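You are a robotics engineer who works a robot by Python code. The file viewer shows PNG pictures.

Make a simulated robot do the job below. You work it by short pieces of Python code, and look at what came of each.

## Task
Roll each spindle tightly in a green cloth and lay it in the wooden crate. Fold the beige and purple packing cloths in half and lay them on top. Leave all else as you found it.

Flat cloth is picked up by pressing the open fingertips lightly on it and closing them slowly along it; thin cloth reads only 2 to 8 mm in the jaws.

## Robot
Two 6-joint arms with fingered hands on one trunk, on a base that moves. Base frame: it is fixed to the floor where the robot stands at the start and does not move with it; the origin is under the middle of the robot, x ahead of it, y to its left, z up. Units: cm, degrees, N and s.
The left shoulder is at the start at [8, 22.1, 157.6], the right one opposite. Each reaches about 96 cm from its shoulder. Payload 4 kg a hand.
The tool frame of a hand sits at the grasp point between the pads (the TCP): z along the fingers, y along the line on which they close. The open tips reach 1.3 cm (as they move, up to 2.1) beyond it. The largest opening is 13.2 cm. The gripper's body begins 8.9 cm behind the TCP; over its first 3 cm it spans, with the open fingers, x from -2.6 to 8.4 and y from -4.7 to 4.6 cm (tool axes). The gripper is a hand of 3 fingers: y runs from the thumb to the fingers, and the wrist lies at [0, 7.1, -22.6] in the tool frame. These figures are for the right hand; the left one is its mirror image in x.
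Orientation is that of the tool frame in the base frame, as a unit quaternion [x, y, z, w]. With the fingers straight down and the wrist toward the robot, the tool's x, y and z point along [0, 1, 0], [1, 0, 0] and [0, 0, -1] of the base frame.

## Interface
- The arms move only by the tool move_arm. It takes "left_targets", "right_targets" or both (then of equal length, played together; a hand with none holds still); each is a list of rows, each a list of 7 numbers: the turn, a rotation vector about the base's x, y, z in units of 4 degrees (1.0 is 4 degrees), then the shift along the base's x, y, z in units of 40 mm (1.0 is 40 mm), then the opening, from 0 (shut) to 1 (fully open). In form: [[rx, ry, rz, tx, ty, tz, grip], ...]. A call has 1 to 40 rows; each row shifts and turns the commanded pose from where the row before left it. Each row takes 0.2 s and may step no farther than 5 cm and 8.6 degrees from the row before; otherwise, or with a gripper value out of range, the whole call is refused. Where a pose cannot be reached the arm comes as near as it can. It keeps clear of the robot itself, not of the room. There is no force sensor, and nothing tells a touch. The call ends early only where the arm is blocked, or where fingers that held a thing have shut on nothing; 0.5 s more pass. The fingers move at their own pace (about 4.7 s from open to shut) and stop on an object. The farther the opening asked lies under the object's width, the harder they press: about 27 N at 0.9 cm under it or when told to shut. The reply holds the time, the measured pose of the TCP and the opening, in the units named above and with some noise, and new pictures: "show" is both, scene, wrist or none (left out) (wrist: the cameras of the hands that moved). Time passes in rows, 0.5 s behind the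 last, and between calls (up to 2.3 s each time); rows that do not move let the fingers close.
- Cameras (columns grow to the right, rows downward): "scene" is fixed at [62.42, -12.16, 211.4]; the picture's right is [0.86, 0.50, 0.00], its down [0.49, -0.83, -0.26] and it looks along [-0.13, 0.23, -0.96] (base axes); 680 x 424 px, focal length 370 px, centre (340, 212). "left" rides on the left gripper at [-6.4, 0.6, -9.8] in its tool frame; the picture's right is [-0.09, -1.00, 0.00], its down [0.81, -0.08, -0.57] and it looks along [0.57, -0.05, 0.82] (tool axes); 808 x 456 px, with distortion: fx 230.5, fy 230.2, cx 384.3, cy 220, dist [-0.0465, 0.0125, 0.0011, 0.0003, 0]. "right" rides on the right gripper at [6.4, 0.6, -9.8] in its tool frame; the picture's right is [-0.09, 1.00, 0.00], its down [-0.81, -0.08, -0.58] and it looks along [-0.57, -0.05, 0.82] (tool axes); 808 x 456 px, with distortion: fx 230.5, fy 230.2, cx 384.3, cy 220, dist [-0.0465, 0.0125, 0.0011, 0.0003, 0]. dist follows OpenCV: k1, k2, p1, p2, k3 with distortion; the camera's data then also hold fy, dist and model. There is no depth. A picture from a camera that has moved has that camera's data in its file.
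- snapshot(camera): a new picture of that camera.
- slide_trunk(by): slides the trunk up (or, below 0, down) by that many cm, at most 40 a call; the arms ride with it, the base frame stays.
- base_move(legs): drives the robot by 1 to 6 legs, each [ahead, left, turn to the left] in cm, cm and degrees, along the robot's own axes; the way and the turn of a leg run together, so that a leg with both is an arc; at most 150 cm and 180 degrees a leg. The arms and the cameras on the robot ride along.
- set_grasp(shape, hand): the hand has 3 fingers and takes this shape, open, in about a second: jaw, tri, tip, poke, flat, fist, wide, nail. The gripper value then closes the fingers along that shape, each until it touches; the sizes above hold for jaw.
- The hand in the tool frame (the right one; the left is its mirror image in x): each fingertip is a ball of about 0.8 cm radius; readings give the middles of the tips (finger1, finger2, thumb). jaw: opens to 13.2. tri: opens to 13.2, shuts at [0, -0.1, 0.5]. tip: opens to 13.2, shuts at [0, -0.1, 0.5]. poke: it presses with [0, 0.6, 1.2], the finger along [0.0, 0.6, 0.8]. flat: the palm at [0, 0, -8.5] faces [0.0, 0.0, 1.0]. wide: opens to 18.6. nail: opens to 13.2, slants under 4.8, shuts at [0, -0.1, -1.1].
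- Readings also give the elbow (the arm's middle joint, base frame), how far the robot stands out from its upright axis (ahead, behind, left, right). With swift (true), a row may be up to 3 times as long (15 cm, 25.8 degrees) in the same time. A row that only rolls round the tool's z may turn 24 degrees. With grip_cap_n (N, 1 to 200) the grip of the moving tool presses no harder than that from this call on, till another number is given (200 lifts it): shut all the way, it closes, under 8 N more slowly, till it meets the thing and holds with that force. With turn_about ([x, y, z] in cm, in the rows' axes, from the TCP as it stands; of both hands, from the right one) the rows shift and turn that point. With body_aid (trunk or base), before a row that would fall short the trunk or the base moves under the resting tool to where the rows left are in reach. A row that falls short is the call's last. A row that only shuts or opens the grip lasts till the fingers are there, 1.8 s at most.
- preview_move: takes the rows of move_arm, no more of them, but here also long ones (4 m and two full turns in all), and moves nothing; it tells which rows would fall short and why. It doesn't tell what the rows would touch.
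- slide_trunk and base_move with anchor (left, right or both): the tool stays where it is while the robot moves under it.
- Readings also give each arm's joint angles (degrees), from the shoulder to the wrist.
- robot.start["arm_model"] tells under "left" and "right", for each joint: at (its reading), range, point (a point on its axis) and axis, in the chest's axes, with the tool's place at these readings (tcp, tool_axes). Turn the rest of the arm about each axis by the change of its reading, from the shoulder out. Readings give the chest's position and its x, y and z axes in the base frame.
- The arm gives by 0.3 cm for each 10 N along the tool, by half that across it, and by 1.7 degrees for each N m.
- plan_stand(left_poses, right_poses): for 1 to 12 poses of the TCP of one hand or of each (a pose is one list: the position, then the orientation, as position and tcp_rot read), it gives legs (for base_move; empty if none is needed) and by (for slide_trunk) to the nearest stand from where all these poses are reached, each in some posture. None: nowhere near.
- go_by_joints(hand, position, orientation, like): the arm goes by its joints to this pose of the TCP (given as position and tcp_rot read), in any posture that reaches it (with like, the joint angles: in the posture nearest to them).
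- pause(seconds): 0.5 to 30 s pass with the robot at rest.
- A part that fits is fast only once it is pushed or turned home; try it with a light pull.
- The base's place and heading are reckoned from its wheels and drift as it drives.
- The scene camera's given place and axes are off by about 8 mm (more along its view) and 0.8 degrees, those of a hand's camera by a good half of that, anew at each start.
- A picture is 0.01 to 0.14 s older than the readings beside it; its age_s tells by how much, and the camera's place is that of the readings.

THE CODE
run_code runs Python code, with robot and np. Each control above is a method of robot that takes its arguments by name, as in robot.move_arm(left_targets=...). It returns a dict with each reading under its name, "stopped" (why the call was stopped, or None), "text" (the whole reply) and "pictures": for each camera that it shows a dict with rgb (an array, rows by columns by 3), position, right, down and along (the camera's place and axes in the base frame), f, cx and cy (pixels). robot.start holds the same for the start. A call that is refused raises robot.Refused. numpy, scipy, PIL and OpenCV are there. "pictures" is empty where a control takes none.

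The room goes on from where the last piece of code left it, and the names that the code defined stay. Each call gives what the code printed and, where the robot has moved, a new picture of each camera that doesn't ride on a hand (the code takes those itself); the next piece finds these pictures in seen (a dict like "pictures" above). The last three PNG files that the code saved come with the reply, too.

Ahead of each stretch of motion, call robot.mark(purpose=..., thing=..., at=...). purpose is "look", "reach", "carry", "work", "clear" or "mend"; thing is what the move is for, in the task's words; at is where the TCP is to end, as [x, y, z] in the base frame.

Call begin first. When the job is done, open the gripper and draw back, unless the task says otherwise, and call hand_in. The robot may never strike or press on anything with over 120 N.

Request:
begin()

```text
The code runs in /workdir/runs/start0.
clock: 0.0
left_position: [44.24, 59.28, 98.08]
left_tcp_rot: [0.707, 0.707, -0.001, -0.001]
left_width: 13.18
left_shape: jaw
left_fingertips: [[-1.22, 7.45, 0.5], [1.2, 7.41, 0.56], [0.01, -7.47, 0.46]]
left_joint angles: [40.9, 32.1, 0.0, 52.3, -27.4, -114.2, -45.5]
left_elbow: [25.5, 37.2, 127.9]
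right_position: [53.71, -52.37, 97.97]
right_tcp_rot: [0.707, 0.707, 0.0, 0.0]
right_width: 13.18
right_shape: jaw
right_fingertips: [[1.17, 7.39, 0.49], [-1.22, 7.44, 0.43], [-0.01, -7.51, 0.4]]
right_joint angles: [30.0, 42.9, 0.0, 33.0, -20.1, -110.6, -31.2]
right_elbow: [32.5, -36.2, 132.7]
trunk travel left (down, up): [-82.9, 1.1]
robot x, y, heading: [0.04, -0.04, -0.0]
stands out: [67.0, 29.0, 65.0, 58.0]
chest position: [0.47, 0.02, 157.59]
chest axes: [[1.0, 0.0, -0.003], [0.0, 1.0, -0.0002], [0.003, 0.0002, 1.0]]
at 0 s; pictures: scene
```

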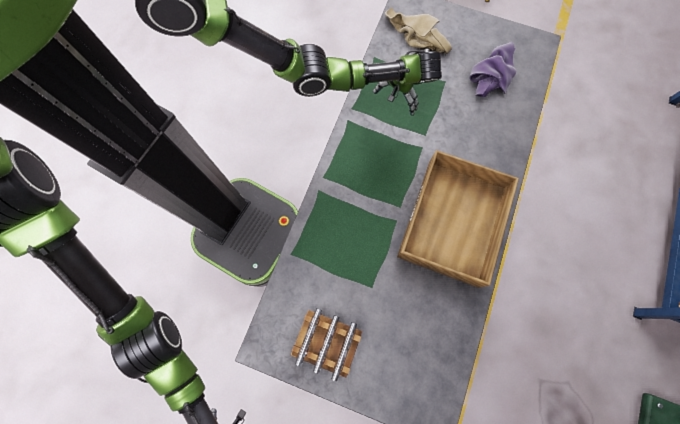

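```python
import numpy as np, cv2
from PIL import Image
print(robot.start.keys())
for k,v in robot.start.items():
    if k not in('pictures','text'): print(k,v)
P=robot.start['pictures']
for k,v in P.items():
    print(k,{a:b for a,b in v.items() if a!='rgb'})
im=P['scene']['rgb']
Image.fromarray(im).resize((680*3,424*3),Image.LANCZOS).save('s.png')
for c in ('left','right'):
    r=robot.snapshot(camera=c)
    p=r['pictures'][c]
    print({a:b for a,b in p.items() if a!='rgb'})
    Image.fromarray(p['rgb']).resize((808*2,456*2),Image.LANCZOS).save(c+'.png')
```

```text
dict_keys(['stopped', 'text', 'clock', 'left_position', 'left_tcp_rot', 'left_width', 'left_shape', 'left_fingertips', 'left_joint angles', 'left_elbow', 'right_position', 'right_tcp_rot', 'right_width', 'right_shape', 'right_fingertips', 'right_joint angles', 'right_elbow', 'trunk travel left (down, up)', 'robot x, y, heading', 'stands out', 'chest position', 'chest axes', 'pictures', 'arm_model'])
stopped None
clock 0.0
left_position [44.24, 59.28, 98.08]
left_tcp_rot [0.707, 0.707, -0.001, -0.001]
left_width 13.18
left_shape jaw
left_fingertips [[-1.22, 7.45, 0.5], [1.2, 7.41, 0.56], [0.01, -7.47, 0.46]]
left_joint angles [40.9, 32.1, 0.0, 52.3, -27.4, -114.2, -45.5]
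left_elbow [25.5, 37.2, 127.9]
right_position [53.71, -52.37, 97.97]
right_tcp_rot [0.707, 0.707, 0.0, 0.0]
right_width 13.18
right_shape jaw
right_fingertips [[1.17, 7.39, 0.49], [-1.22, 7.44, 0.43], [-0.01, -7.51, 0.4]]
right_joint angles [30.0, 42.9, 0.0, 33.0, -20.1, -110.6, -31.2]
right_elbow [32.5, -36.2, 132.7]
trunk travel left (down, up) [-82.9, 1.1]
robot x, y, heading [0.04, -0.04, -0.0]
stands out [67.0, 29.0, 65.0, 58.0]
chest position [0.47, 0.02, 157.59]
chest axes [[1.0, 0.0, -0.003], [0.0, 1.0, -0.0002], [0.003, 0.0002, 1.0]]
arm_model {'left': {'at': [40.87, 32.14, 0.0, 52.33, -27.37, -114.15, -45.54], 'range': [[-107.0, 107.0], [-66.0, 124.0], [0.0, 0.0], [2.0, 147.0], [-164.0, 164.0], [-115.0, 115.0], [-172.0, 172.0]], 'point': [[7.5, 22.06, 10.4], [7.53, 22.06, 0.04], [12.09, 25.98, -9.47], [25.14, 37.22, -29.64], [33.12, 44.11, -34.44], [50.63, 59.26, -36.63], [46.15, 59.26, -42.01]], 'axis': [[-0.003, -0.0002, 1.0], [0.6543, -0.7562, 0.0018], [0.0, 0.0, 0.0], [0.6543, -0.7562, 0.0018], [-0.753, -0.6513, 0.0939], [0.5489, -0.7004, -0.4561], [0.6392, 0.0002, 0.769]], 'slides': [False, False, False, False, False, False, False], 'tcp': [43.66, 59.25, -59.22], 'tool_axes': [[-0.0001, 1.0, -0.0001], [1.0, 0.0001, 0.0047], [0.0047, -0.0001, -1.0]]}, 'right': {'at': [30.01, 42.92, 0.0, 32.97, -20.06, -110.56, -31.21], 'range': [[-107.0, 107.0], [-66.0, 124.0], [0.0, 0.0], [2.0, 147.0], [-164.0, 164.0], [-115.0, 115.0], [-172.0, 172.0]], 'point': [[7.5, -22.11, 10.39], [7.53, -22.11, 0.03], [14.19, -25.94, -8.19], [32.13, -36.26, -24.77], [40.54, -41.11, -31.1], [60.08, -52.39, -36.71], [55.61, -52.39, -42.1]], 'axis': [[0.003, 0.0002, -1.0], [-0.5001, -0.866, -0.0016], [0.0, 0.0, 0.0], [-0.5001, -0.866, -0.0016], [0.8406, -0.485, -0.2413], [-0.3984, -0.8553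, 0.3313], [-0.6389, -0.0005, -0.7693]], 'slides': [False, False, False, False, False, False, False], 'tcp': [53.13, -52.4, -59.31], 'tool_axes': [[-0.0004, 1.0, -0.0003], [1.0, 0.0004, 0.0051], [0.0051, -0.0003, -1.0]]}}
scene {'position': array([ 62.42, -12.16, 211.4 ]), 'right': array([0.8638, 0.5039, 0.    ]), 'down': array([ 0.486 , -0.8331, -0.2641]), 'along': array([-0.1331,  0.2281, -0.9645]), 'f': 370.0, 'cx': 340.0, 'cy': 212.0, 'age_s': 0.053}
right {'position': array([ 54.39, -45.93, 107.66]), 'right': array([ 9.957e-01, -9.210e-02,  9.000e-04]), 'down': array([-0.0758, -0.8128,  0.5775]), 'along': array([-0.0525, -0.575 , -0.8164]), 'f': 230.5, 'cx': 384.3, 'cy': 220.0, 'fy': 230.2, 'dist': array([-0.0465,  0.0125,  0.0011,  0.0003,  0.    ]), 'model': 'radial', 'age_s': 0.04}
left {'position': array([ 44.89,  52.79, 107.8 ]), 'right': array([-9.957e-01, -9.290e-02,  3.000e-04]), 'down': array([-0.076 ,  0.8163,  0.5726]), 'along': array([-0.0535,  0.5702, -0.8198]), 'f': 230.5, 'cx': 384.3, 'cy': 220.0, 'fy': 230.2, 'dist': array([-0.0465,  0.0125,  0.0011,  0.0003,  0.    ]), 'model': 'radial', 'age_s': 0.044}
{'position': array([ 44.89,  52.79, 107.8 ]), 'right': array([-9.957e-01, -9.290e-02,  3.000e-04]), 'down': array([-0.076 ,  0.8163,  0.5726]), 'along': array([-0.0535,  0.5702, -0.8198]), 'f': 230.5, 'cx': 384.3, 'cy': 220.0, 'fy': 230.2, 'dist': array([-0.0465,  0.0125,  0.0011,  0.0003,  0.    ]), 'model': 'radial', 'age_s': 0.044}
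{'position': array([ 54.39, -45.93, 107.66]), 'right': array([ 9.957e-01, -9.210e-02,  9.000e-04]), 'down': array([-0.0758, -0.8128,  0.5775]), 'along': array([-0.0525, -0.575 , -0.8164]), 'f': 230.5, 'cx': 384.3, 'cy': 220.0, 'fy': 230.2, 'dist': array([-0.0465,  0.0125,  0.0011,  0.0003,  0.    ]), 'model': 'radial', 'age_s': 0.04}
at 0 s; pictures: left.png, right.png
```

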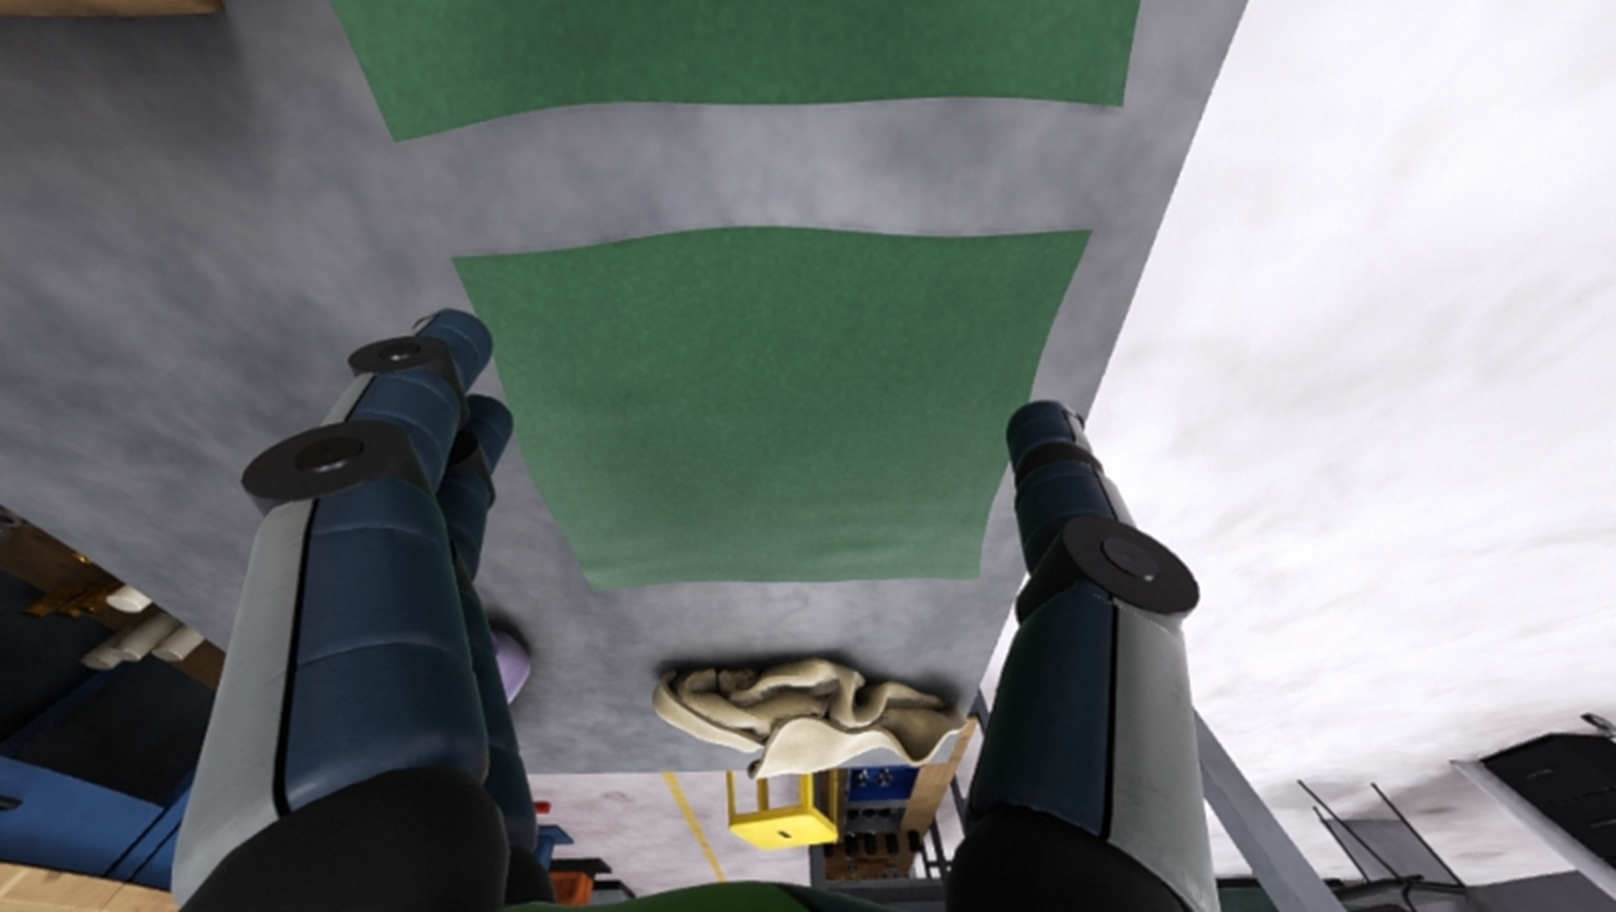

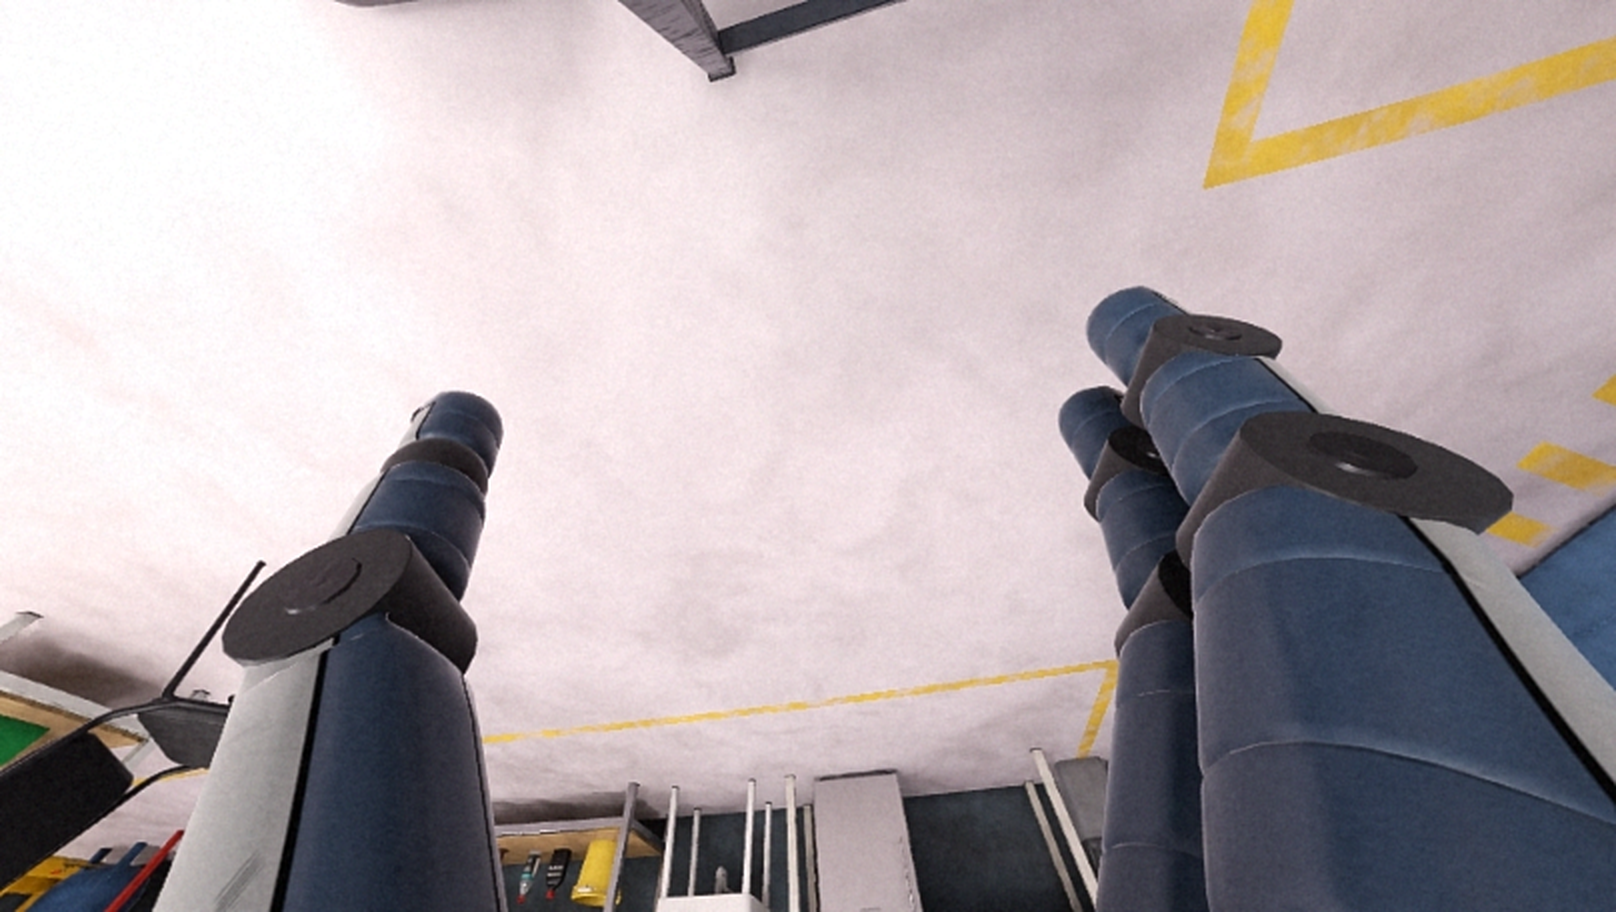

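View /workdir/runs/start0/s.png

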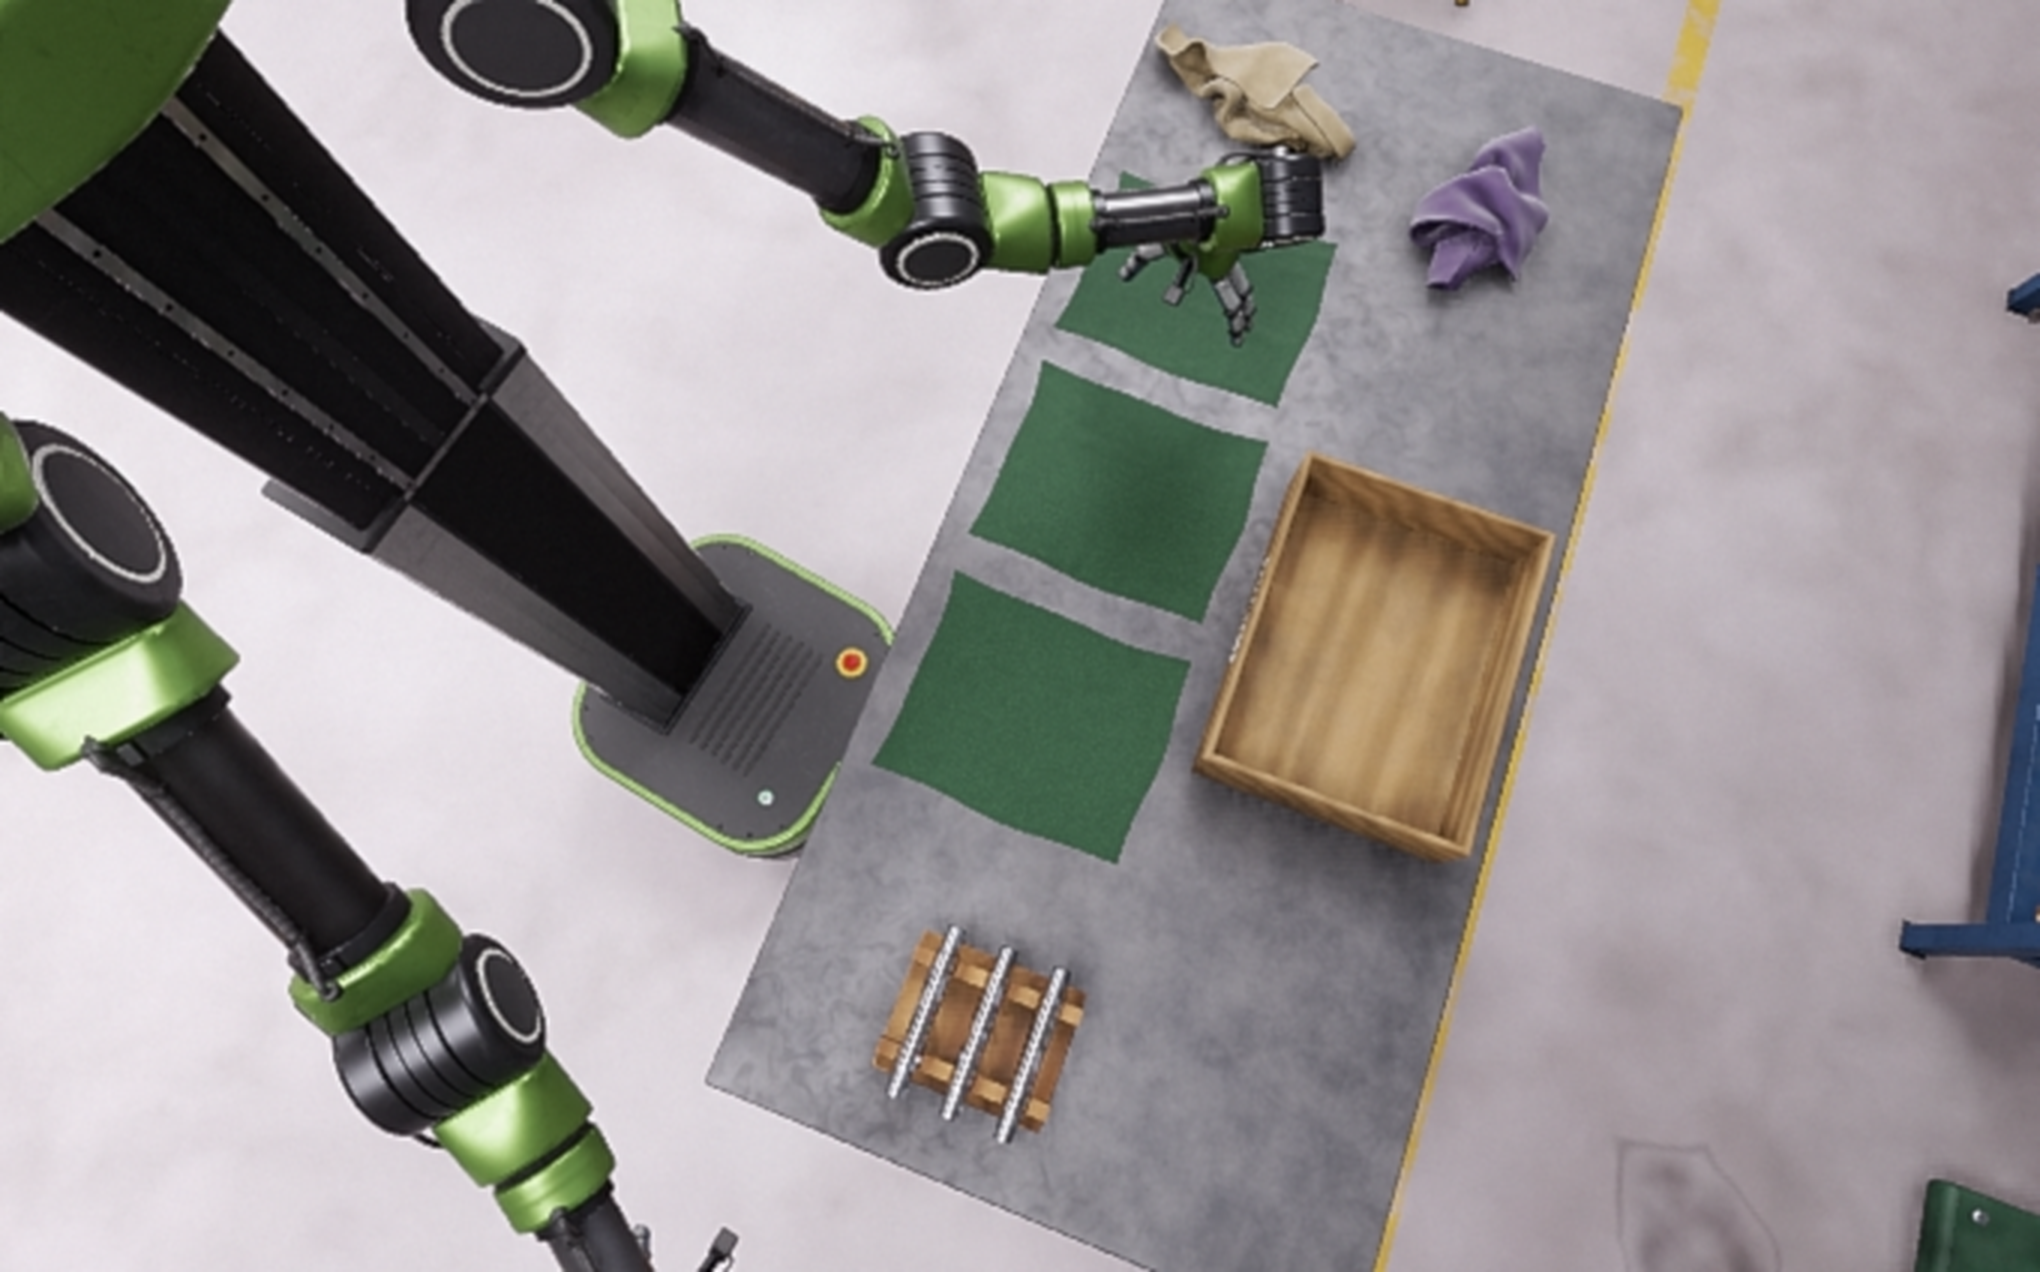

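```python
import numpy as np, cv2
from PIL import Image, ImageDraw
from scipy.spatial.transform import Rotation as R
def ray(p,u,v):
    if 'dist' in p:
        K=np.array([[p['f'],0,p['cx']],[0,p['fy'],p['cy']],[0,0,1]])
        x,y=cv2.undistortPointsIter(np.array([[[u,v]]],float),K,np.array(p['dist']),None,None,(cv2.TERM_CRITERIA_COUNT|cv2.TERM_CRITERIA_EPS,50,1e-9))[0,0]
    else:
        x=(u-p['cx'])/p['f'];y=(v-p['cy'])/p['f']
    d=np.array(p['along'])+x*np.array(p['right'])+y*np.array(p['down'])
    return np.array(p['position'],float),d/np.linalg.norm(d)
def onz(p,u,v,z):
    o,d=ray(p,u,v);return o+d*(z-o[2])/d[2]
def proj(p,X):
    X=np.atleast_2d(np.array(X,float))-p['position']
    c=np.stack([X@p['right'],X@p['down'],X@p['along']],1)
    x=c[:,0]/c[:,2];y=c[:,1]/c[:,2]
    if 'dist' in p:
        k1,k2,p1,p2,k3=p['dist'];r2=x*x+y*y;f=1+k1*r2+k2*r2*r2+k3*r2**3
        x,y=x*f+2*p1*x*y+p2*(r2+2*x*x),y*f+p1*(r2+2*y*y)+2*p2*x*y
        out=np.stack([x*p['f']+p['cx'],y*p['fy']+p['cy']],1)
        out[(c[:,2]<=0)|(r2>5)]=-1000
        return out
    return np.stack([x*p['f']+p['cx'],y*p['f']+p['cy']],1)
def tri(obs):
    A=np.zeros((3,3));b=np.zeros(3);rs=[]
    for p,u,v in obs:
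        o,d=ray(p,u,v);M=np.eye(3)-np.outer(d,d);A+=M;b+=M@o;rs.append((o,M))
    X=np.linalg.solve(A,b)
    return X,[round(float(np.linalg.norm(M@(X-o))),2) for o,M in rs]
S0=robot.start['pictures']['scene']
L0=robot.snapshot(camera='left')['pictures']['left']
R0=robot.snapshot(camera='right')['pictures']['right']
def s3(u,v): return ((u+.5)/3-.5,(v+.5)/3-.5)
def s2(u,v): return ((u+.5)/2-.5,(v+.5)/2-.5)
pairs=[((1057,326),(1091,230)),((1277,407),(453,258)),((1337,244),(591,588)),((1122,172),(979,577)),((1043,361),(1123,106)),((1268,441),(395,142))]
for a,b in pairs:
    print(tri([(S0,*s3(*a)),(L0,*s2(*b))]))
```

```text
(array([28.32033993, 55.74888931, 83.96234121]), [0.55, 0.55])
(array([57.77889728, 58.39772425, 87.6065886 ]), [0.2, 0.2])
(array([54.56106699, 81.93322347, 87.35066477]), [0.86, 0.86])
(array([23.7044378 , 82.48783142, 82.37312321]), [0.54, 0.54])
(array([29.25821347, 50.6692948 , 83.86198469]), [0.5, 0.5])
(array([58.9729636 , 54.15699255, 87.15584953]), [0.35, 0.35])
at 0 s; pictures: none, as the robot has not moved
```

```python
from scipy.optimize import least_squares
def corr(p,c):
    # c: rotvec (deg, in camera axes), shift (cm, camera axes)
    M=np.stack([p['right'],p['down'],p['along']],1)
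    q=dict(p);M2=M@R.from_rotvec(np.radians(c[:3])).as_matrix()
    q['right'],q['down'],q['along']=M2.T
    q['position']=np.array(p['position'])+M@np.array(c[3:6])
    return q
def res(x):
    cs=x[:6];cl=x[6:12];z=x[12];pts=x[13:].reshape(-1,2)
    S=corr(S0,cs);L=corr(L0,cl);r=[]
    for (a,b),xy in zip(pairs,pts):
        X=[*xy,z]
        r+=list((proj(S,X)[0]-s3(*a))/0.5)+list((proj(L,X)[0]-s2(*b))/0.8)
    r+=list(cs[:3]/0.5)+list(cs[3:]/np.array([.5,.5,1.0]))+list(cl[:3]/0.3)+list(cl[3:]/0.3)
    return np.array(r)
x0=np.r_[np.zeros(12),85.5,np.array([onz(L0,*s2(*b),85.5)[:2] for a,b in pairs]).ravel()]
o=least_squares(res,x0);print(o.x.round(2),o.cost)
cov=np.linalg.inv(o.jac.T@o.jac);print(np.sqrt(np.diag(cov))[:13].round(2))
CS=o.x[:6];ZT=o.x[12]
def topview(p,z,x0=15,x1=105,y0=-60,y1=125,s=8,grid=10):
    # picture: up = +x, left = +y
    W=int((y1-y0)*s);H=int((x1-x0)*s)
    yy=y1-(np.arange(W)+.5)/s;xx=x1-(np.arange(H)+.5)/s
    Y,X=np.meshgrid(yy,xx)
    uv=proj(p,np.stack([X.ravel(),Y.ravel(),np.full(X.size,z)],1)).astype(np.float32)
    im=cv2.remap(p['rgb'],uv[:,0].reshape(H,W),uv[:,1].reshape(H,W),cv2.INTER_CUBIC)
    I=Image.fromarray(im);d=ImageDraw.Draw(I,'RGBA')
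    if grid:
        for x in np.arange(np.ceil(x0/grid)*grid,x1,grid):
            d.line([(0,(x1-x)*s),(W,(x1-x)*s)],fill=(255,255,0,70));d.text((2,(x1-x)*s),'%g'%x,fill=(255,0,0,255))
        for y in np.arange(np.ceil(y0/grid)*grid,y1,grid):
            d.line([((y1-y)*s,0),((y1-y)*s,H)],fill=(255,255,0,70));d.text(((y1-y)*s+2,2),'%g'%y,fill=(255,0,0,255))
    return I
S=corr(S0,CS)
topview(S,ZT,x0=10,x1=110,y0=-55,y1=135,s=10).save('top.png')
def crop(p,u0,v0,u1,v1,k=6,name='c.png'):
    I=Image.fromarray(p['rgb'][v0:v1,u0:u1]).resize(((u1-u0)*k,(v1-v0)*k),Image.BICUBIC);I.save(name);return I
crop(S0,280,295,380,395,10,'c1.png');crop(S0,375,0,535,110,8,'c2.png')
```

```text
[-2.900e-01  3.300e-01  4.700e-01  2.300e-01 -3.000e-02 -1.800e-01
 -1.900e-01  6.000e-02 -8.000e-02  7.000e-02 -5.000e-02 -1.000e-02
  8.536e+01  2.974e+01  5.525e+01  5.925e+01  5.927e+01  5.577e+01
  8.385e+01  2.617e+01  7.964e+01  3.068e+01  5.058e+01  6.038e+01
  5.463e+01] 4.472777579330454
[0.22 0.23 0.3  0.46 0.46 0.97 0.26 0.28 0.26 0.29 0.29 0.3  0.4 ]
at 0 s; pictures: top.png, c1.png, c2.png
```

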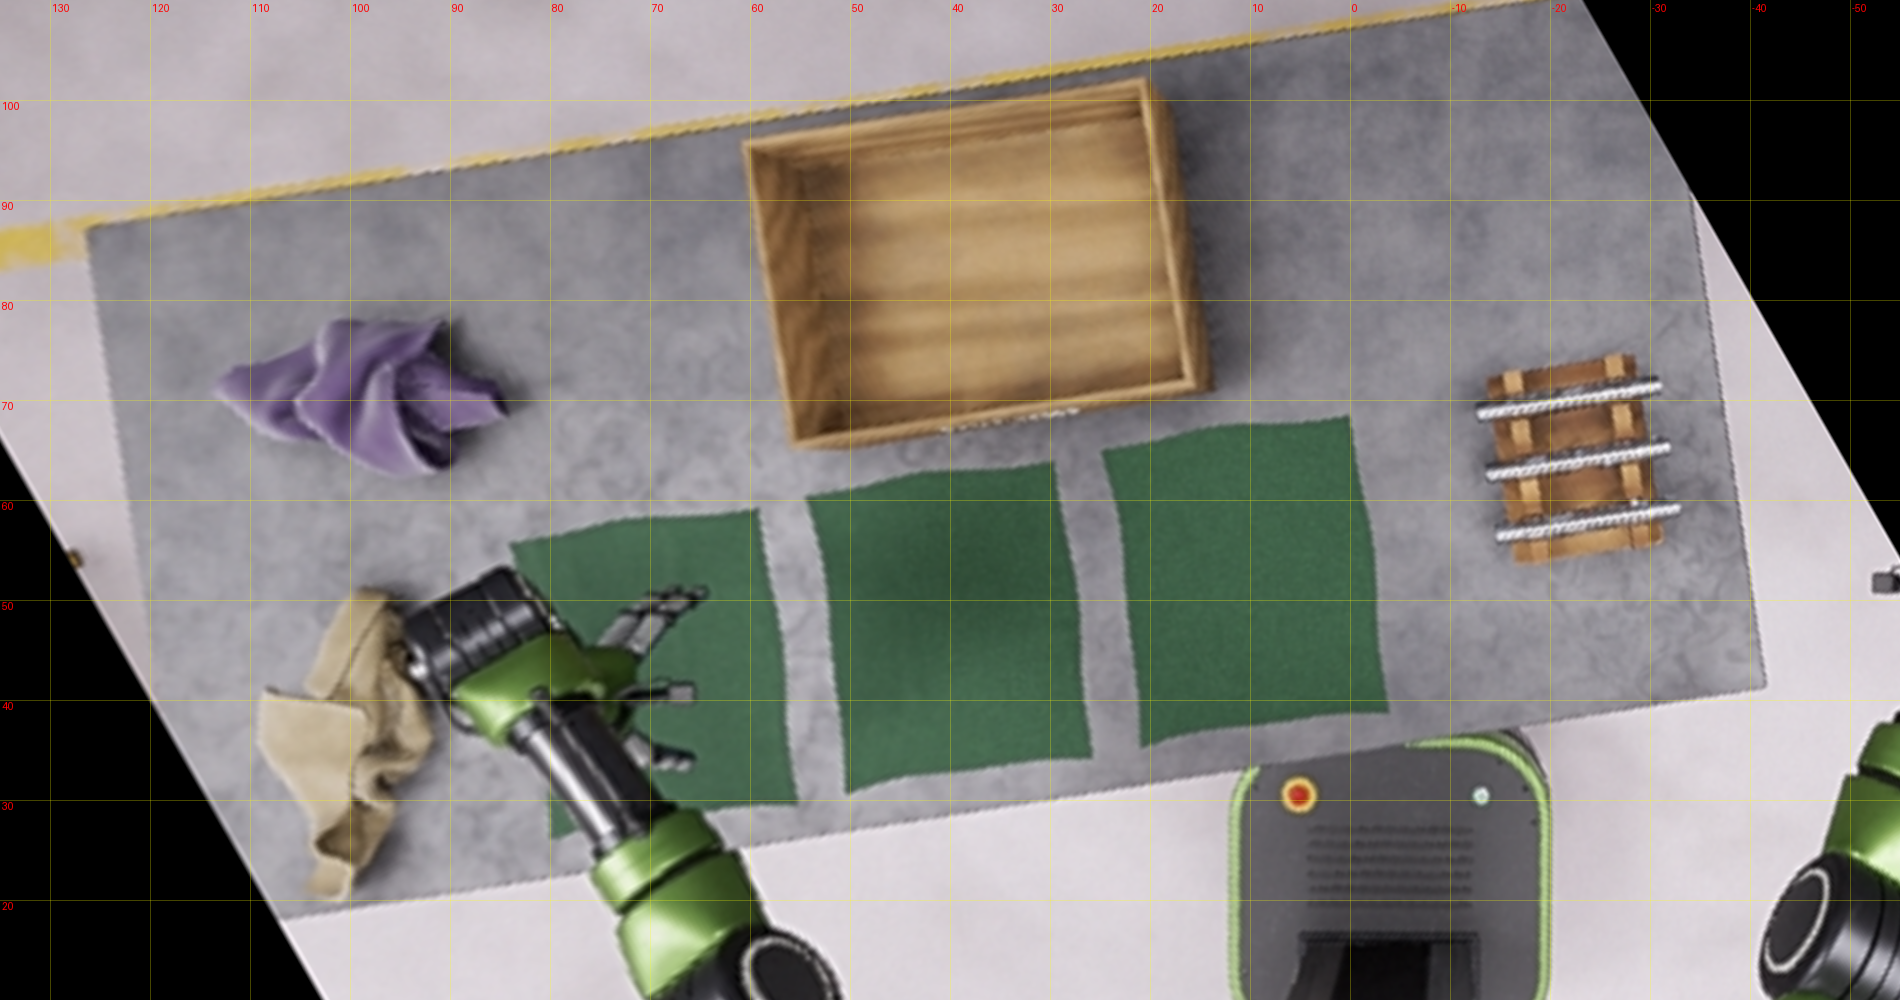

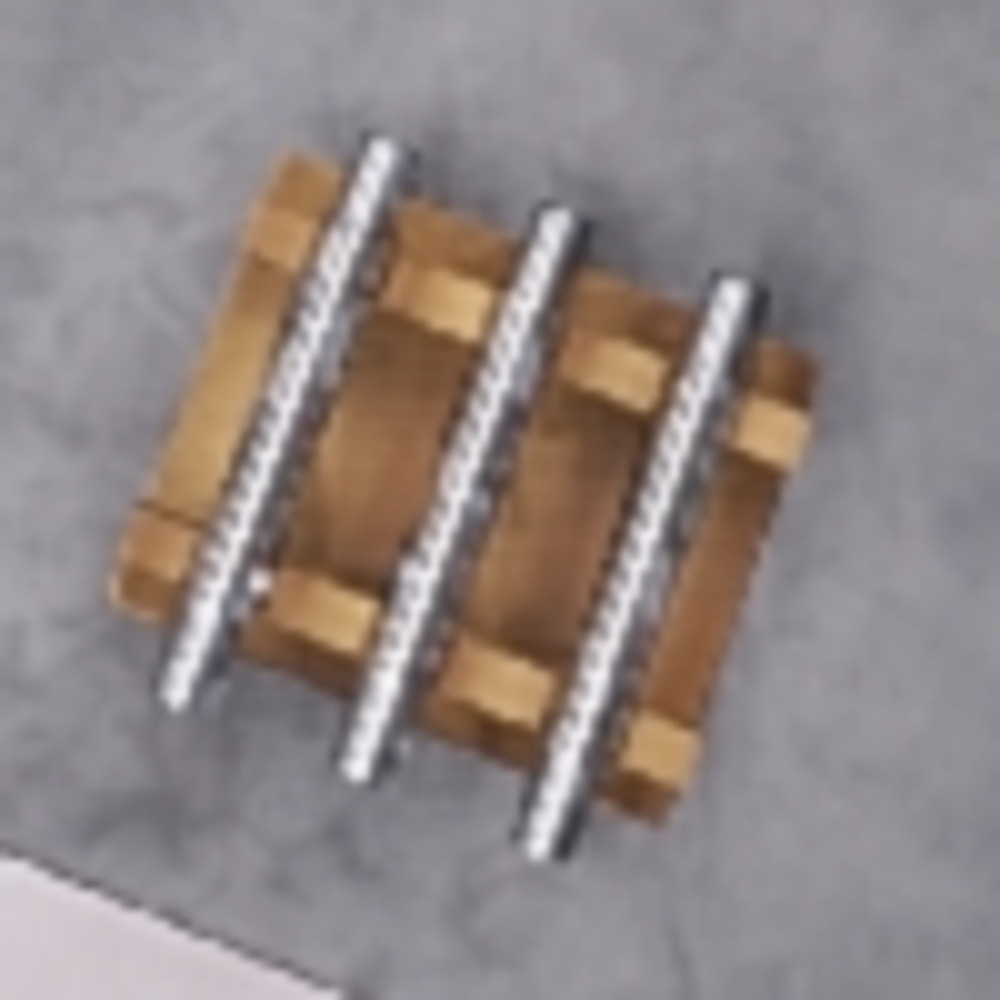

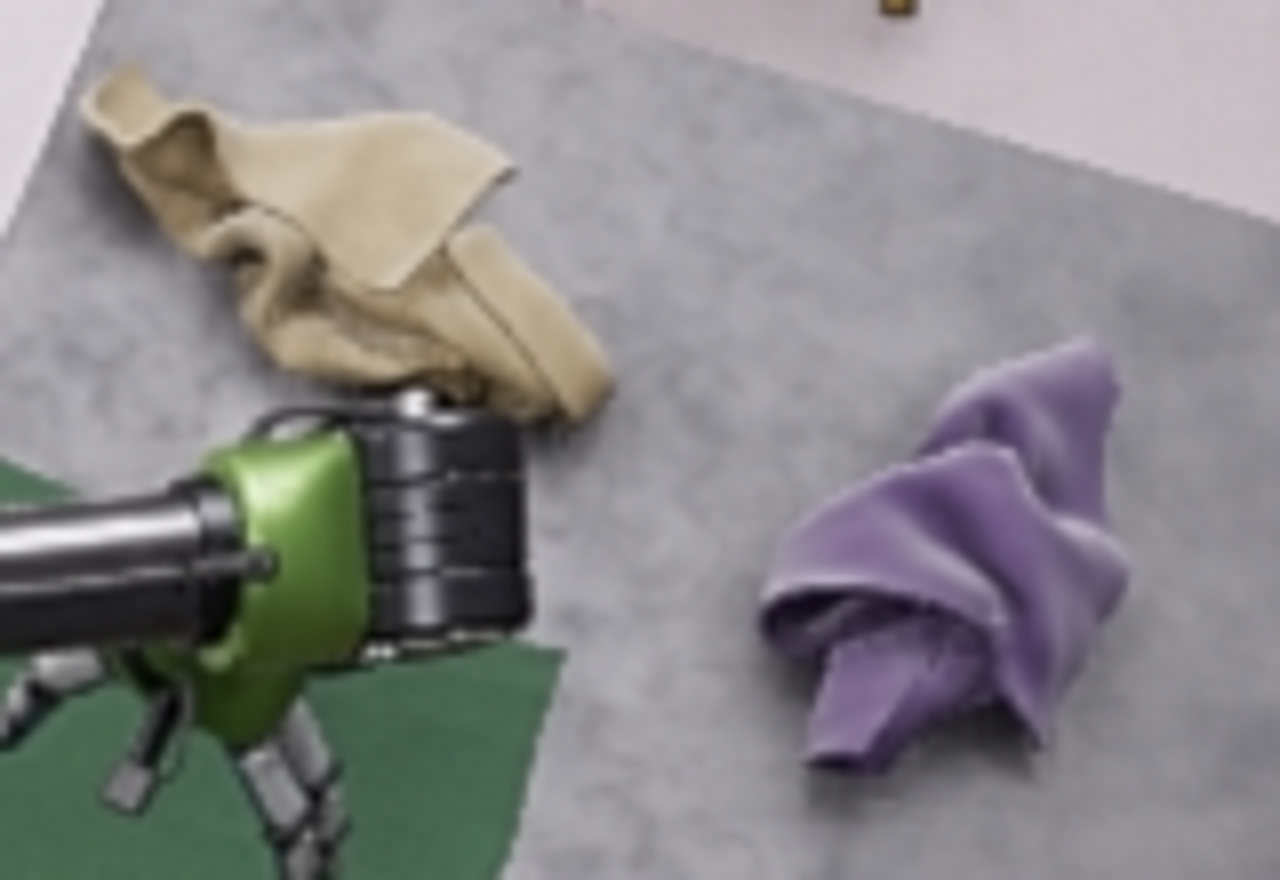

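```python
import time
YAW=np.radians(8.85)
RT=R.from_euler('z',YAW).as_matrix()   # table axes (u,v,z) -> base
def B(p): return RT@np.array(p,float)
def T(p): return RT.T@np.array(p,float)
S=corr(S0,CS)
for nm,(u,v),z in [('tab nr',(706,1081),ZT),('tab fl',(1682,107),ZT),('tab near',(1165,0),ZT),('tab far',(1375,1270),ZT),
  ('c1',(873,762),ZT),('c1',(1117,863),ZT),('c1',(1190,661),ZT),('c1',(955,570),ZT),
  ('c2',(970,532),ZT),('c2',(1202,622),ZT),('c2',(1268,441),ZT),('c2',(1043,361),ZT),
  ('c3',(1057,326),ZT),('c3',(1277,407),ZT),('c3',(1337,244),ZT),('c3',(1122,172),ZT),
  ('crate bot nr',(1194,772),ZT)]:
    print(nm,T(onz(S,*s3(u,v),z)).round(1))
for h in (8,10,12,14):
    print(h,[T(onz(S,*s3(u,v),ZT+h)).round(1)[:2] for u,v in [(1203,753),(1470,856),(1555,535),(1310,453)]])
for h in (3,4,5):
  print(h,[T(onz(S,280+(u+.5)/10-.5,295+(v+.5)/10-.5,ZT+h)).round(1)[:2] for u,v in [(392,138),(180,712),(565,208),(362,782),(742,280),(548,860)]])
# hand geometry from the right camera (tool frame)
camR={'position':np.array([6.4,.6,-9.8]),'f':230.5,'fy':230.2,'cx':384.3,'cy':220,'dist':R0['dist']}
Mt=R.from_quat(robot.start['right_tcp_rot']).as_matrix()
for k in('right','down','along'): camR[k]=Mt.T@R0[k]
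camR['position']=Mt.T@(R0['position']-np.array(robot.start['right_position']));print(camR['position'])
def onx(p,u,v,x):
    o,d=ray(p,u,v);return o+d*(x-o[0])/d[0]
print('tips',proj(camR,robot.start['right_fingertips'])*2)
for nm,(u,v),x in [('th j2',(322,585),1.1),('th j3',(432,452),1.0),('f1 j2',(1362,456),2.3),('f1 j3',(1215,330),2.2)]:
    print(nm,onx(camR,*s2(u,v),x).round(2))
# arm model
AM=robot.start['arm_model']
def fk(hand,q):
    m=AM[hand];Rm=np.eye(3);t=np.zeros(3);pts=[]
    for i in range(7):
        a=np.array(m['axis'][i]);p=np.array(m['point'][i]);pts.append(Rm@p+t)
        if np.linalg.norm(a)<.5: continue
        Ri=R.from_rotvec(a/np.linalg.norm(a)*np.radians(q[i]-m['at'][i])).as_matrix()
        t=t+Rm@(p-Ri@p);Rm=Rm@Ri
    return Rm@np.array(m['tcp'])+t, Rm@np.array(m['tool_axes']).T, np.array(pts)
print(fk('right',[0,0,0,0,0,0,0]));print(fk('left',[0,0,0,0,0,0,0]))
```

```text
tab nr [ 34.5 -47.3  85.4]
tab fl [105.5 111.6  85.4]
tab near [ 34.4 103.2  85.4]
tab far [106.  -39.4  85.4]
c1 [37.8 -9.6 85.4]
c1 [ 67.7 -10.3  85.4]
c1 [67.9 14.6 85.4]
c1 [38.  15.2 85.4]
c2 [37.9 20.3 85.4]
c2 [67.7 19.6 85.4]
c2 [68.  44.6 85.4]
c2 [38.1 44.9 85.4]
c3 [38.  50.2 85.4]
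c3 [67.6 49.4 85.4]
c3 [67.9 74.5 85.4]
c3 [38.1 74.7 85.4]
crate bot nr [72.5  2.4 85.4]
8 [array([71.9,  3.2]), array([101.6,   2.8]), array([101.3,  41. ]), array([72.4, 40.7])]
10 [array([71.7,  2.7]), array([100.9,   2.4]), array([100.6,  39.9]), array([72.2, 39.7])]
12 [array([71.5,  2.3]), array([100.1,   2. ]), array([99.9, 38.9]), array([72. , 38.6])]
14 [array([71.3,  1.9]), array([99.4,  1.6]), array([99.2, 37.8]), array([71.8, 37.6])]
3 [array([ 53.7, -23. ]), array([ 53.9, -41.3]), array([ 59.7, -23. ]), array([ 59.9, -41.2]), array([ 65.8, -23.1]), array([ 66.1, -41.2])]
4 [array([ 53.7, -23. ]), array([ 54. , -41.2]), array([ 59.7, -23. ]), array([ 59.9, -41. ]), array([ 65.7, -23.1]), array([ 66.1, -41.1])]
5 [array([ 53.8, -23. ]), array([ 54., -41.]), array([ 59.7, -23. ]), array([ 59.9, -40.9]), array([ 65.7, -23.1]), array([ 66. , -40.9])]
[ 6.44  0.68 -9.69]
tips [[1063.27727801  353.73590912]
 [1042.60881274  435.37121454]
 [ 491.1977924   441.52141159]]
th j2 [ 1.1  -7.05 -5.18]
th j3 [ 1.   -7.58 -1.39]
f1 j2 [ 2.3   7.99 -5.15]
f1 j3 [ 2.2   9.49 -0.92]
(array([ 16.90390919, -22.09926952, -93.46246344]), array([[-7.20172333e-05,  7.64047254e-01,  6.45180449e-01],
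       [ 1.00000012e+00,  4.42250931e-05,  5.54013632e-05],
       [ 1.43672505e-05,  6.45180565e-01, -7.64047306e-01]]), array([[ 7.50000000e+00, -2.21100000e+01,  1.03900000e+01],
       [ 7.53118109e+00, -2.21102624e+01,  3.00034908e-02],
       [ 7.56529704e+00, -2.21081051e+01, -1.12212956e+01],
       [ 1.14440042e+01, -2.20963618e+01, -3.74548217e+01],
       [ 7.67720994e+00, -2.20996410e+01, -4.84152392e+01],
       [ 7.74665349e+00, -2.21018348e+01, -7.16642665e+01],
       [ 7.77065000e+00, -2.20962948e+01, -7.86665800e+01]]))
(array([ 16.89381471,  22.07118019, -93.46780788]), array([[ 6.21763638e-06,  7.64122036e-01,  6.45088835e-01],
       [ 9.99999986e-01, -1.47084306e-04,  1.63559267e-04],
       [ 2.19912771e-04,  6.45088826e-01, -7.64122025e-01]]), array([[ 7.50000000e+00,  2.20600000e+01,  1.04000000e+01],
       [ 7.52890751e+00,  2.20612119e+01,  3.99969649e-02],
       [ 7.56818560e+00,  2.20614071e+01, -1.12116055e+01],
       [ 1.14374433e+01,  2.20642109e+01, -3.74508478e+01],
       [ 7.68233586e+00,  2.20642032e+01, -4.84094822e+01],
       [ 7.74678806e+00,  2.20694639e+01, -7.16670512e+01],
       [ 7.76405858e+00,  2.20760123e+01, -7.86680839e+01]]))
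at 0 s; pictures: none, as the robot has not moved
```

```python
IDX=[0,1,3,4,5,6]
def ik(hand,pos,Rm,q0):
    # pos,Rm in chest frame
    rg=np.array(AM[hand]['range'])[IDX]
    def f(x):
        q=np.zeros(7);q[IDX]=x;p,M,_=fk(hand,q)
        return np.r_[p-pos,np.degrees(R.from_matrix(M@Rm.T).as_rotvec())*.3]
    x0=np.clip(np.array(q0,float)[IDX],rg[:,0]+1e-3,rg[:,1]-1e-3)
    o=least_squares(f,x0,bounds=(rg[:,0],rg[:,1]),xtol=1e-6,ftol=1e-8,max_nfev=60)
    q=np.zeros(7);q[IDX]=o.x
    return q,float(np.sqrt(2*o.cost))
STD=np.array([[0,1,0],[1,0,0],[0,0,-1]],float).T
def ori(yaw=0,tilt=0,lean=0):
    # table frame. yaw about z from the standard pose; tilt>0: fingers point away from robot (+u); lean>0: fingers point to +v
    return R.from_euler('y',-tilt,degrees=True).as_matrix()@R.from_euler('x',lean,degrees=True).as_matrix()@R.from_euler('z',yaw,degrees=True).as_matrix()@STD
def allik(hand,pos,Rm):
    out=[]
    for j1 in (-30,30):
      for j5 in (-150,-60,0,60,150):
        for j6 in (-60,60):
          for j7 in (-120,0,120):
            q,e=ik(hand,pos,Rm,[j1,20,0,60,j5,j6,j7])
            if e<.05 and not any(np.abs(q-o).max()<2 for o in out): out.append(q)
    return out
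for ub,h in [(-8,157.6),(-8,145),(-8,132)]:
  print('base u',ub,'chest',h)
  for nm,p,o_ in [('rev vert near',[38,-5.5,86.5],ori(180,0)),('rev -30',[46,-5.5,87],ori(180,-30)),('rev 60 near',[44,-5.5,89],ori(180,60)),('rev 60 far',[70,-5.5,89],ori(180,60)),('std vert near',[38,-9.5,86.5],ori(0,0)),('std 70',[44,0,89],ori(0,70)),('rack rev',[66,-34.5,90],ori(180,0)),('rack std',[66,-34.5,90],ori(0,0))]:
    print('  ',nm,[q[IDX].round(0).tolist() for q in allik('right',np.array(p)-[ub+.47,0,h],o_)])
```

```text
base u -8 chest 157.6
   rev vert near [[-28.0, -2.0, 80.0, -26.0, -44.0, -138.0], [-28.0, -2.0, 80.0, 154.0, 44.0, 42.0]]
   rev -30 [[-18.0, 38.0, 23.0, -4.0, -51.0, -160.0]]
   rev 60 near [[-39.0, 0.0, 47.0, -137.0, -63.0, -31.0], [-39.0, 0.0, 47.0, 43.0, 63.0, 149.0]]
   rev 60 far []
   std vert near [[-16.0, 18.0, 54.0, 11.0, -111.0, 16.0]]
   std 70 [[-41.0, -1.0, 68.0, -27.0, -47.0, 56.0], [-41.0, -1.0, 68.0, 153.0, 47.0, -124.0]]
   rack rev []
   rack std []
base u -8 chest 145
   rev vert near [[-28.0, -5.0, 104.0, -20.0, -64.0, -149.0], [-28.0, -5.0, 104.0, 160.0, 64.0, 31.0]]
   rev -30 [[-18.0, 25.0, 67.0, -3.0, -82.0, -162.0]]
   rev 60 near [[-39.0, -13.0, 87.0, -122.0, -47.0, -55.0], [-39.0, -13.0, 87.0, 58.0, 47.0, 125.0]]
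   rev 60 far [[-20.0, 30.0, 31.0, -152.0, -44.0, -25.0], [-20.0, 30.0, 30.0, 28.0, 44.0, 155.0]]
   std vert near []
   std 70 [[-41.0, -7.0, 96.0, -21.0, -68.0, 46.0], [-41.0, -7.0, 96.0, 159.0, 68.0, -134.0]]
   rack rev [[12.0, 38.0, 49.0, 10.0, -48.0, 164.0]]
   rack std []
base u -8 chest 132
   rev vert near [[-28.0, 0.0, 121.0, -18.0, -85.0, -156.0], [-28.0, 0.0, 121.0, 162.0, 85.0, 24.0]]
   rev -30 [[-18.0, 27.0, 85.0, -3.0, -103.0, -163.0]]
   rev 60 near [[-39.0, -18.0, 112.0, -100.0, -39.0, -85.0], [-39.0, -18.0, 112.0, 80.0, 39.0, 95.0]]
   rev 60 far [[-20.0, 18.0, 72.0, -117.0, -22.0, -65.0], [-20.0, 18.0, 72.0, 63.0, 22.0, 115.0]]
   std vert near []
   std 70 [[-41.0, -5.0, 117.0, -19.0, -88.0, 38.0], [-41.0, -5.0, 117.0, 161.0, 88.0, -142.0]]
   rack rev [[12.0, 39.0, 69.0, 8.0, -69.0, 168.0]]
   rack std []
at 0 s; pictures: none, as the robot has not moved
```

```python
def view(p,u0,v0,u1,v1,k,name,marks=None,grid=20):
    I=Image.fromarray(p['rgb'][v0:v1,u0:u1]).resize(((u1-u0)*k,(v1-v0)*k),Image.BICUBIC);d=ImageDraw.Draw(I,'RGBA')
    if grid:
        for u in range((u0//grid+1)*grid,u1,grid):
            d.line([((u-u0+.5)*k,0),((u-u0+.5)*k,8)],fill=(255,0,0,255));d.text(((u-u0+.5)*k+2,8),str(u),fill=(255,0,0,255))
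        for v in range((v0//grid+1)*grid,v1,grid):
            d.line([(0,(v-v0+.5)*k),(8,(v-v0+.5)*k)],fill=(255,0,0,255));d.text((10,(v-v0+.5)*k-4),str(v),fill=(255,0,0,255))
    if marks is not None:
        for u,v in marks:
            a,b=(u-u0+.5)*k,(v-v0+.5)*k;d.ellipse([a-2,b-2,a+2,b+2],fill=(255,255,0,255))
    if name:I.save(name)
    return I
def tipsw(r,h):
    M=R.from_quat(r[h+'_tcp_rot']).as_matrix();return np.array(r[h+'_position'])+np.array(r[h+'_fingertips'])@M.T
def circ(p,X,rad):
    d=X-p['position'];d/=np.linalg.norm(d);a=np.cross(d,[0.3,0.2,1]);a/=np.linalg.norm(a);b=np.cross(d,a)
    t=np.linspace(0,2*np.pi,24)[:,None];return proj(p,X+rad*(np.cos(t)*a+np.sin(t)*b))
mk=np.vstack([circ(R0,X,.8) for X in tipsw(robot.start,'right')])
view(R0,100,120,780,380,3,'r.png',mk)
mk=np.vstack([circ(L0,X,.8) for X in tipsw(robot.start,'left')])
view(L0,100,120,780,380,3,'l.png',mk)
view(S,360,60,440,125,14,'c.png',np.vstack([circ(S,X,.8) for X in tipsw(robot.start,'left')]),grid=10)
```

```text
at 0 s; pictures: c.png
```

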